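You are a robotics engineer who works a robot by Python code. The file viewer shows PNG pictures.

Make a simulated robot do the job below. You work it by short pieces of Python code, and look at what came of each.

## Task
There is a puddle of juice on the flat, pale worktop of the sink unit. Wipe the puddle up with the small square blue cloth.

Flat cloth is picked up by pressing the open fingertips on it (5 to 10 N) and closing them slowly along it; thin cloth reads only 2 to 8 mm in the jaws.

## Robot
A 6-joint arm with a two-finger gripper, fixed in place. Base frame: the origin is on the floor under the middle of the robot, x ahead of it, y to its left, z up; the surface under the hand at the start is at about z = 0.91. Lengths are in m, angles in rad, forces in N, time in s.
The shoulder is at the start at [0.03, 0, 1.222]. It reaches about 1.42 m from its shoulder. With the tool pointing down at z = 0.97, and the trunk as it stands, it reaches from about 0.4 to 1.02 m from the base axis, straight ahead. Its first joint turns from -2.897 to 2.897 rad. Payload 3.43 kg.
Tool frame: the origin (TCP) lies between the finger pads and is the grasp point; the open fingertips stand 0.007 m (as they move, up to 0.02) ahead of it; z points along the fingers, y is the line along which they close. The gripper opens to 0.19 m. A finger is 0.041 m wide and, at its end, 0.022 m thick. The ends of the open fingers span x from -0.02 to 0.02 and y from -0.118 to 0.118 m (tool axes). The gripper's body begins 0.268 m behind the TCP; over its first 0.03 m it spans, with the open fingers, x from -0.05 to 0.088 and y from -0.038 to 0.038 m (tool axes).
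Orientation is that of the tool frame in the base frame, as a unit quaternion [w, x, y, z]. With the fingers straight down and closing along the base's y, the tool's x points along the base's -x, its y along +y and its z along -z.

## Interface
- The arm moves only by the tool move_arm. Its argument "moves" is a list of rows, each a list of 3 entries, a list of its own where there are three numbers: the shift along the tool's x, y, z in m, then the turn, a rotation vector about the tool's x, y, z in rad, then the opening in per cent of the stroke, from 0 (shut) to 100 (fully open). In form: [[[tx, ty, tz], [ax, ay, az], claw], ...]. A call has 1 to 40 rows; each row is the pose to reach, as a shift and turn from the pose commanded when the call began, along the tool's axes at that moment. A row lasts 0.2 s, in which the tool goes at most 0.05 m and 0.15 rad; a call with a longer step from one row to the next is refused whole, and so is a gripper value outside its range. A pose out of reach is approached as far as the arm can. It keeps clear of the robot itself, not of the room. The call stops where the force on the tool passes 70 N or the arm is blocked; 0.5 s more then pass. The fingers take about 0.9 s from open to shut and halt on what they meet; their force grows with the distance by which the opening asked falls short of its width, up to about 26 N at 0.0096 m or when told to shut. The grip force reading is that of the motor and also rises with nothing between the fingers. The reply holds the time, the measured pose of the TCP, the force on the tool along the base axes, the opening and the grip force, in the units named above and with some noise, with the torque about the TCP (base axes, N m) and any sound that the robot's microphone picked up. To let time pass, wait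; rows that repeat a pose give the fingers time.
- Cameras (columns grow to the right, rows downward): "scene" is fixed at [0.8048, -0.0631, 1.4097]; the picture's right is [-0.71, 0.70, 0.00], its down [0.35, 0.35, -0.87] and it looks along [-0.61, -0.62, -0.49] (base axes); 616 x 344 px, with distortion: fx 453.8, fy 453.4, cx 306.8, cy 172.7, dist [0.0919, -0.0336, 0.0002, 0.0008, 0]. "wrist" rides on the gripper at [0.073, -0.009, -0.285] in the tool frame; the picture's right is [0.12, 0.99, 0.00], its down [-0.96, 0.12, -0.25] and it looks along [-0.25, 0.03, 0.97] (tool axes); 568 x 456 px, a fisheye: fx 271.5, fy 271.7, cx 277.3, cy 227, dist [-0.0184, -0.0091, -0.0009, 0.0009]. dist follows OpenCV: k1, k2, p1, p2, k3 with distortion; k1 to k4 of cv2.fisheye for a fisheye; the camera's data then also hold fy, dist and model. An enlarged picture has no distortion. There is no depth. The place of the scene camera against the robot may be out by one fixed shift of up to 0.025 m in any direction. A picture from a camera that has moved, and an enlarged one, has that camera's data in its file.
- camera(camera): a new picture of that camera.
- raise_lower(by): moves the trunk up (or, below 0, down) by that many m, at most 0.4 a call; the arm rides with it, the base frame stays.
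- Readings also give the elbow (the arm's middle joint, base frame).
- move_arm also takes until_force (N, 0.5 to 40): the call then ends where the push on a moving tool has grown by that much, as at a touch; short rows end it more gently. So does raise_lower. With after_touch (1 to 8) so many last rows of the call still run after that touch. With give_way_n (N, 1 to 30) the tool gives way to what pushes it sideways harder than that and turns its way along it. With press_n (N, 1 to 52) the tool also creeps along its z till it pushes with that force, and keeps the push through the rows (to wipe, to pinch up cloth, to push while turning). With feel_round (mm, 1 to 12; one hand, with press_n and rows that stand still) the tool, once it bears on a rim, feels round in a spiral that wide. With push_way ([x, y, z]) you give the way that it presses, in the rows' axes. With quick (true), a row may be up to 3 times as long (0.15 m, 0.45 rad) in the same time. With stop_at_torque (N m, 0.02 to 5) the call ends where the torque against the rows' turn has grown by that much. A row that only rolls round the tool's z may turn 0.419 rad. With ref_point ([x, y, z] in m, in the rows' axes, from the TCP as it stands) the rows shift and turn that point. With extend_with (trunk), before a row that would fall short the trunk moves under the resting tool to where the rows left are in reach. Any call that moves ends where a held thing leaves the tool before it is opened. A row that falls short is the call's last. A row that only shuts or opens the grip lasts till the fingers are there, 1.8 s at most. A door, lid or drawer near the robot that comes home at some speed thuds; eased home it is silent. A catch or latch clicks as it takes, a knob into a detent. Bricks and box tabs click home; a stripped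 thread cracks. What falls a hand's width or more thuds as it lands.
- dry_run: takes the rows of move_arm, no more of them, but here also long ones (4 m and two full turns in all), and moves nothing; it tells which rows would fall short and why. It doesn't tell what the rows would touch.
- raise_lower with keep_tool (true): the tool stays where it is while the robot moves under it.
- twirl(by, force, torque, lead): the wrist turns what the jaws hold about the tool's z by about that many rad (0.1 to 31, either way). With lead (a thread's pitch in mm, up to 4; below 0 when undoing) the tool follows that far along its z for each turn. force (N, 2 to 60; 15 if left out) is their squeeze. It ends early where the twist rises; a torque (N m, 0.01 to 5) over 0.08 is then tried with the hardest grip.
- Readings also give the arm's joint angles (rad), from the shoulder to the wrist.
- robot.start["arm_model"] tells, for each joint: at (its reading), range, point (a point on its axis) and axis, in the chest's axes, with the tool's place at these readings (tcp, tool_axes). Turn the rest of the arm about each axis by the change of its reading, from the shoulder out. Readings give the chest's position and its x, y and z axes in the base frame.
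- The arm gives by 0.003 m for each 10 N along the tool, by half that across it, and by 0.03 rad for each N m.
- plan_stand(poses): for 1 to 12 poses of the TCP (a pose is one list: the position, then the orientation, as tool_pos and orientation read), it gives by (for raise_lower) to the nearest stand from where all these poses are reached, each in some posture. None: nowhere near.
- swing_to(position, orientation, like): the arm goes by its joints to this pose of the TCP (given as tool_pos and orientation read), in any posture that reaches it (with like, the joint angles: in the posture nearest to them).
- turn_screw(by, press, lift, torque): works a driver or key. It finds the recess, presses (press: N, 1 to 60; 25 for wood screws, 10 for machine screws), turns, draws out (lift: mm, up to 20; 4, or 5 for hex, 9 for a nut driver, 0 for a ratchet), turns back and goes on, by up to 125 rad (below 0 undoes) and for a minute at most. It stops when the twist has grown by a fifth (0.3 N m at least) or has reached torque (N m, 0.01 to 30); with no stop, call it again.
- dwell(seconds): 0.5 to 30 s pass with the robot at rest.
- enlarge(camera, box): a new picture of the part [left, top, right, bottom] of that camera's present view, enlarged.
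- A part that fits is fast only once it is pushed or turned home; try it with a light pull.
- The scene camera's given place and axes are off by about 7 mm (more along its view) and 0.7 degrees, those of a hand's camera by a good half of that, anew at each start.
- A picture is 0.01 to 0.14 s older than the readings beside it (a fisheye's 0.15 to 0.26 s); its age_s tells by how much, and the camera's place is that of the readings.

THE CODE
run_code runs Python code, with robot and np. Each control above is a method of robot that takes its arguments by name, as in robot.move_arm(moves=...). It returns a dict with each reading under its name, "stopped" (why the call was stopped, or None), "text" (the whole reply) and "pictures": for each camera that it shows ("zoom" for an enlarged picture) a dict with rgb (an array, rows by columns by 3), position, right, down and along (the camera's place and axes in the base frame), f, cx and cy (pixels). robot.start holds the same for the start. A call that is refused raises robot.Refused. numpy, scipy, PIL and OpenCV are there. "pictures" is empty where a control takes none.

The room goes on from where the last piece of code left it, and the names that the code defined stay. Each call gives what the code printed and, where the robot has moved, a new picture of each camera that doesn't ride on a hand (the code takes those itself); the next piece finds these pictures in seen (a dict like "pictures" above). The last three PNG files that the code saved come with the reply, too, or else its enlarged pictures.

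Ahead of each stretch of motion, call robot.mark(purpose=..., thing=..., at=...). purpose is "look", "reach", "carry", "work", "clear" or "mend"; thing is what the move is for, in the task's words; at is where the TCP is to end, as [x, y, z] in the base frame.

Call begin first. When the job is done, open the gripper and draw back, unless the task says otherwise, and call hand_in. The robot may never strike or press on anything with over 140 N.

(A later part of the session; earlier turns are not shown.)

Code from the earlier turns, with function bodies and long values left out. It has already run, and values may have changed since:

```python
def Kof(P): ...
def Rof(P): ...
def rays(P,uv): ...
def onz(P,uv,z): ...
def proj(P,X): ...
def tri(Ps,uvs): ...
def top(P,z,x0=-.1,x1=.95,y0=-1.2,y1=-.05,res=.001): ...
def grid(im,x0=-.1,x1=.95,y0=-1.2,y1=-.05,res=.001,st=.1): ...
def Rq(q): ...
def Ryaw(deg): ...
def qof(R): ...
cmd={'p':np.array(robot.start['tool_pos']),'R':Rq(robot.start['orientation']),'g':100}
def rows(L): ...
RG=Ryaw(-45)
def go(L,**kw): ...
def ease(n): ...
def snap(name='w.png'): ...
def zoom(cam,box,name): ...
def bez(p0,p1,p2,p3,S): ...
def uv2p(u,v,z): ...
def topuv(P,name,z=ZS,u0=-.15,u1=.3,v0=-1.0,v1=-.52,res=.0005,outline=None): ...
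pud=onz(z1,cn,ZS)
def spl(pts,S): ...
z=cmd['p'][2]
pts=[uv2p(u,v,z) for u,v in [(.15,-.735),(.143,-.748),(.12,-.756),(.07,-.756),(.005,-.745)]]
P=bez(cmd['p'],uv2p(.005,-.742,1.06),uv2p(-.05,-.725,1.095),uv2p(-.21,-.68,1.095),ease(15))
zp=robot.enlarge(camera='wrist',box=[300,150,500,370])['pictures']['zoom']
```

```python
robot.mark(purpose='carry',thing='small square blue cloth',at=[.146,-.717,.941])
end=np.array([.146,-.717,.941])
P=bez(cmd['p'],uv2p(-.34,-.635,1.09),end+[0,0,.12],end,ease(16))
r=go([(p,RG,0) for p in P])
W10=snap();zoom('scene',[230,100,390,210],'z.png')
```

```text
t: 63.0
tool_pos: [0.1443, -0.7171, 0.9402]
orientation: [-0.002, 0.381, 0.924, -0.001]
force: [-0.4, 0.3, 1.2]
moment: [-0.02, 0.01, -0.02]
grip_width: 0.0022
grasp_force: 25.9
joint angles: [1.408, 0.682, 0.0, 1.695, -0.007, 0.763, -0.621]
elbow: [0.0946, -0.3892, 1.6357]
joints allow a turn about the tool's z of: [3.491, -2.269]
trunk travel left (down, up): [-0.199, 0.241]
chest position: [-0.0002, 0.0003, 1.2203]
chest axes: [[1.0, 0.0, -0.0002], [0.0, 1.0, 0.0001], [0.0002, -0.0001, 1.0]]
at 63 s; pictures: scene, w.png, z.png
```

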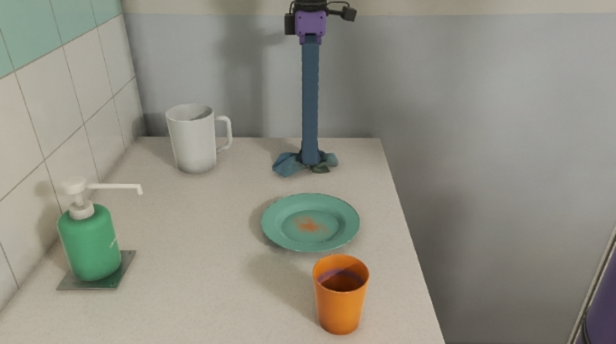

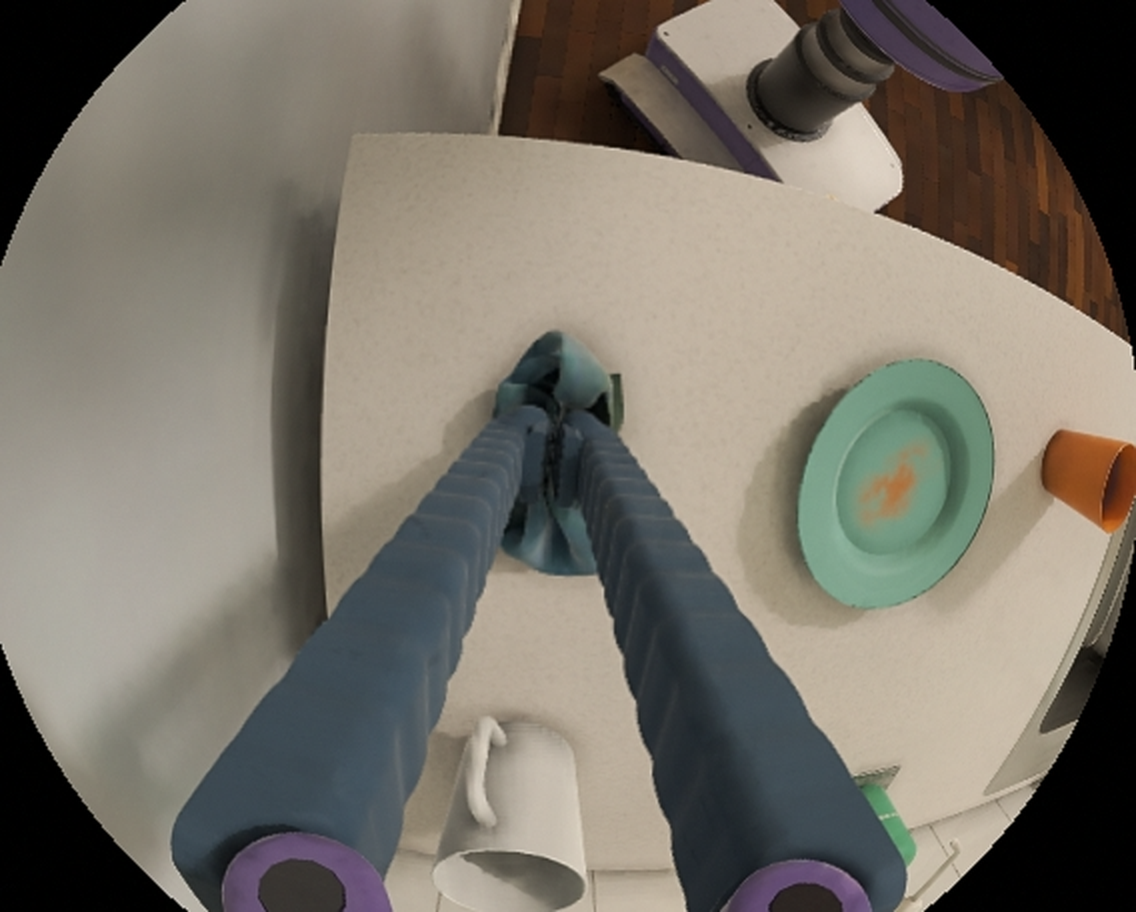

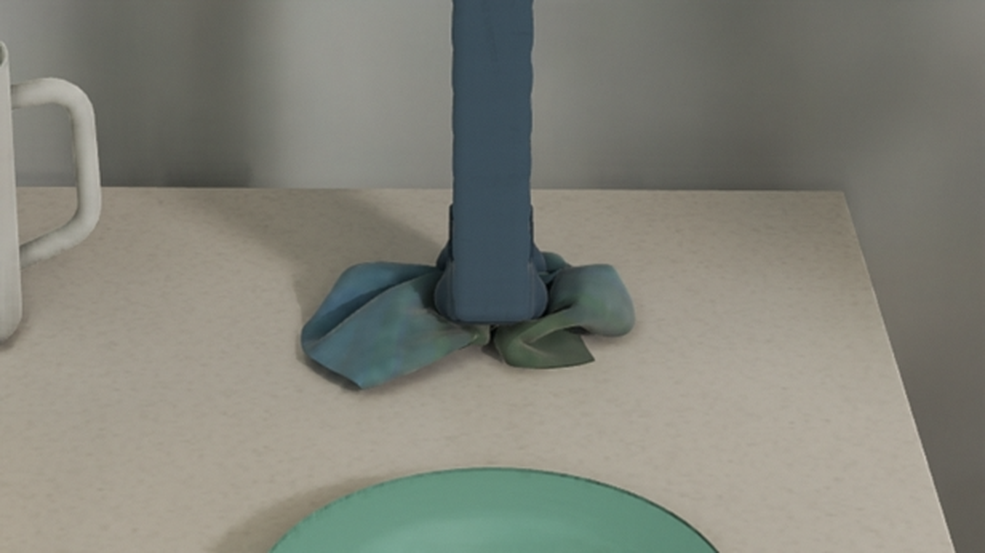

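```python
fin=uv2p(-.37,-.615,1.13)
robot.mark(purpose='clear',thing='small square blue cloth',at=fin.tolist())
S=ease(10)
P=bez(end,end+[0,0,.07],end+[0,0,.13],fin,S)
r=go([(end,RG,30)]+[(p,RG,30+70*min(1,(i+1)/9)) for i,p in enumerate(P)])
W11=snap();zoom('scene',[100,100,440,344],'z.png');zoom('wrist',[170,120,370,320],'z2.png')
```

```text
t: 66.0
tool_pos: [0.1735, -0.6969, 1.13]
orientation: [0.0, 0.381, 0.924, -0.003]
force: [-0.4, -0.7, 1.0]
moment: [0.06, 0.04, 0.04]
grip_width: 0.1902
grasp_force: 0.1
joint angles: [1.368, 0.489, 0.0, 1.562, -0.003, 1.089, -0.585]
elbow: [0.0944, -0.2996, 1.7059]
joints allow a turn about the tool's z of: [3.491, -2.443]
trunk travel left (down, up): [-0.199, 0.241]
chest position: [-0.0001, 0.0001, 1.2202]
chest axes: [[1.0, 0.0, -0.0003], [0.0, 1.0, 0.0002], [0.0003, -0.0002, 1.0]]
at 66 s; pictures: scene, w.png, z.png, z2.png
```

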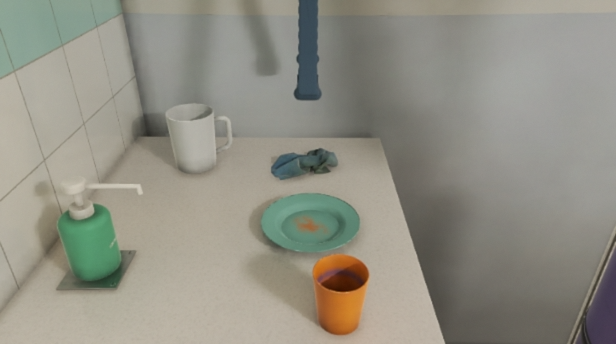

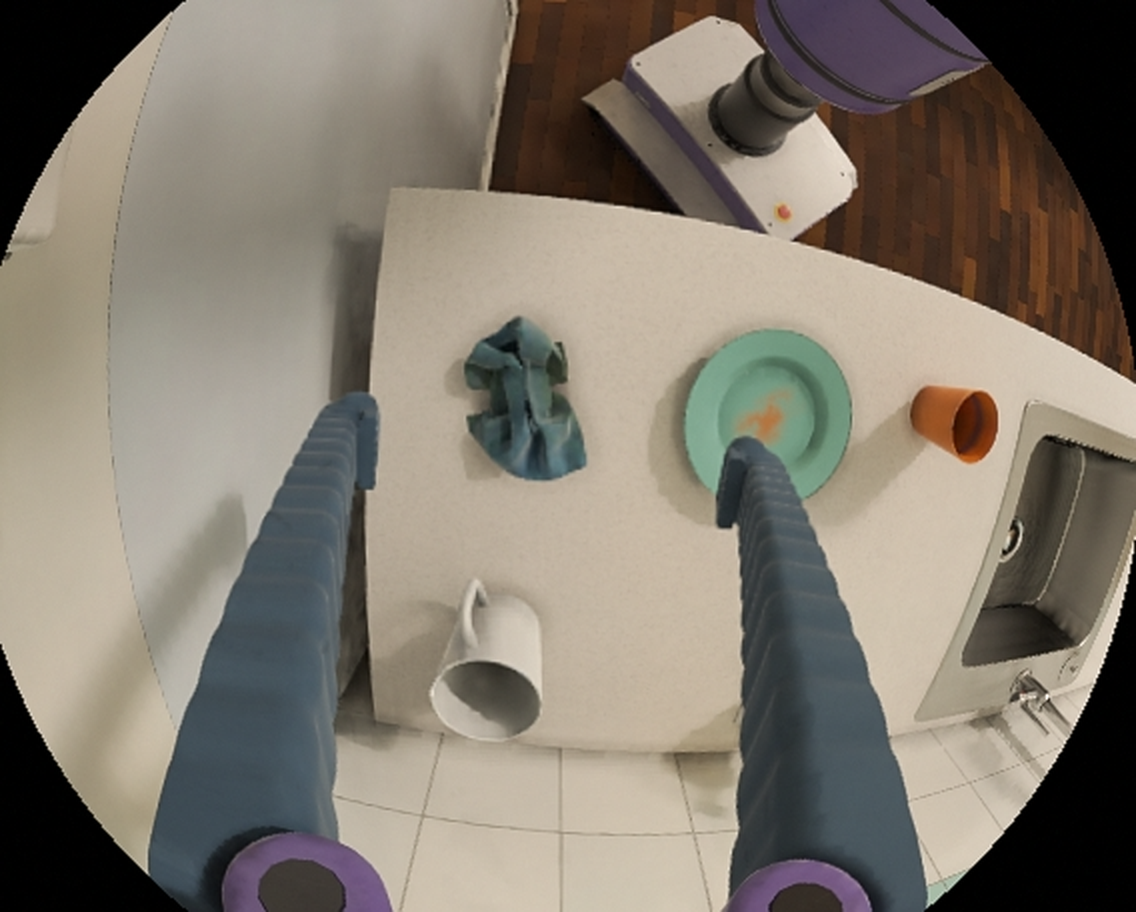

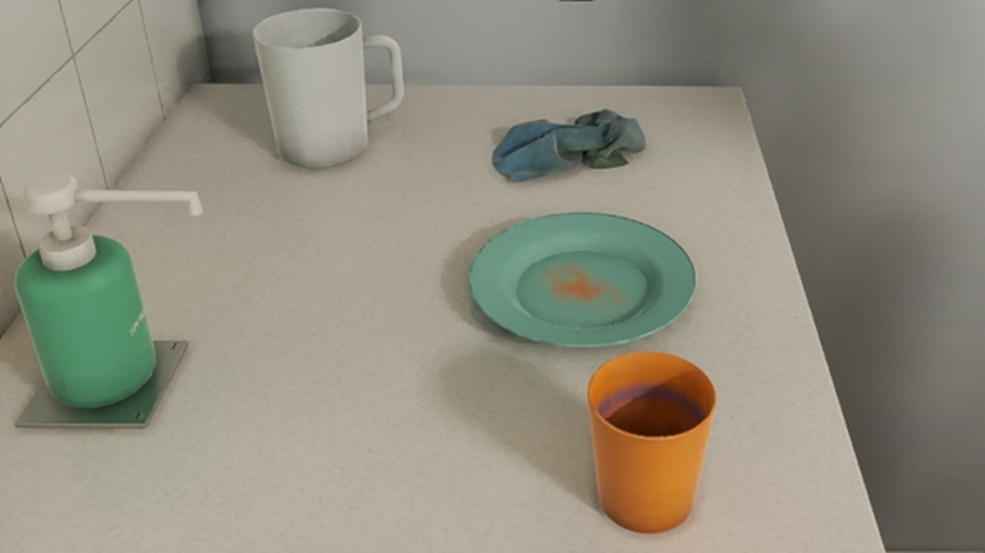

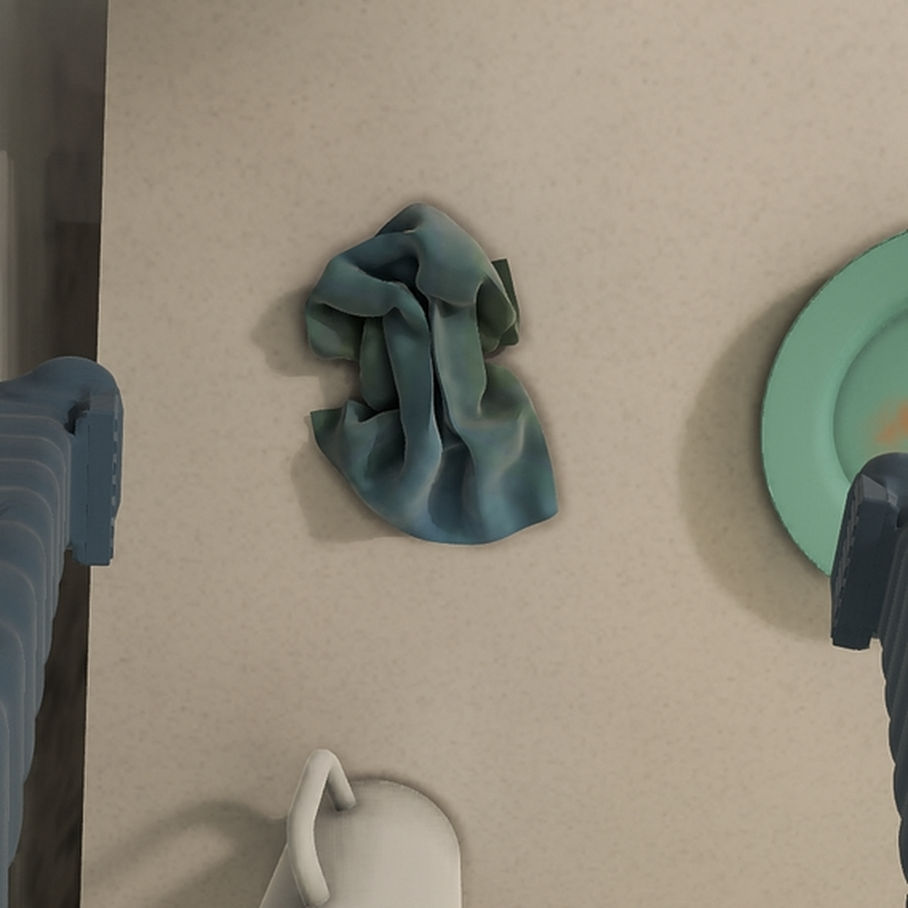

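Request:
hand_in()

```text
Handed in.
```

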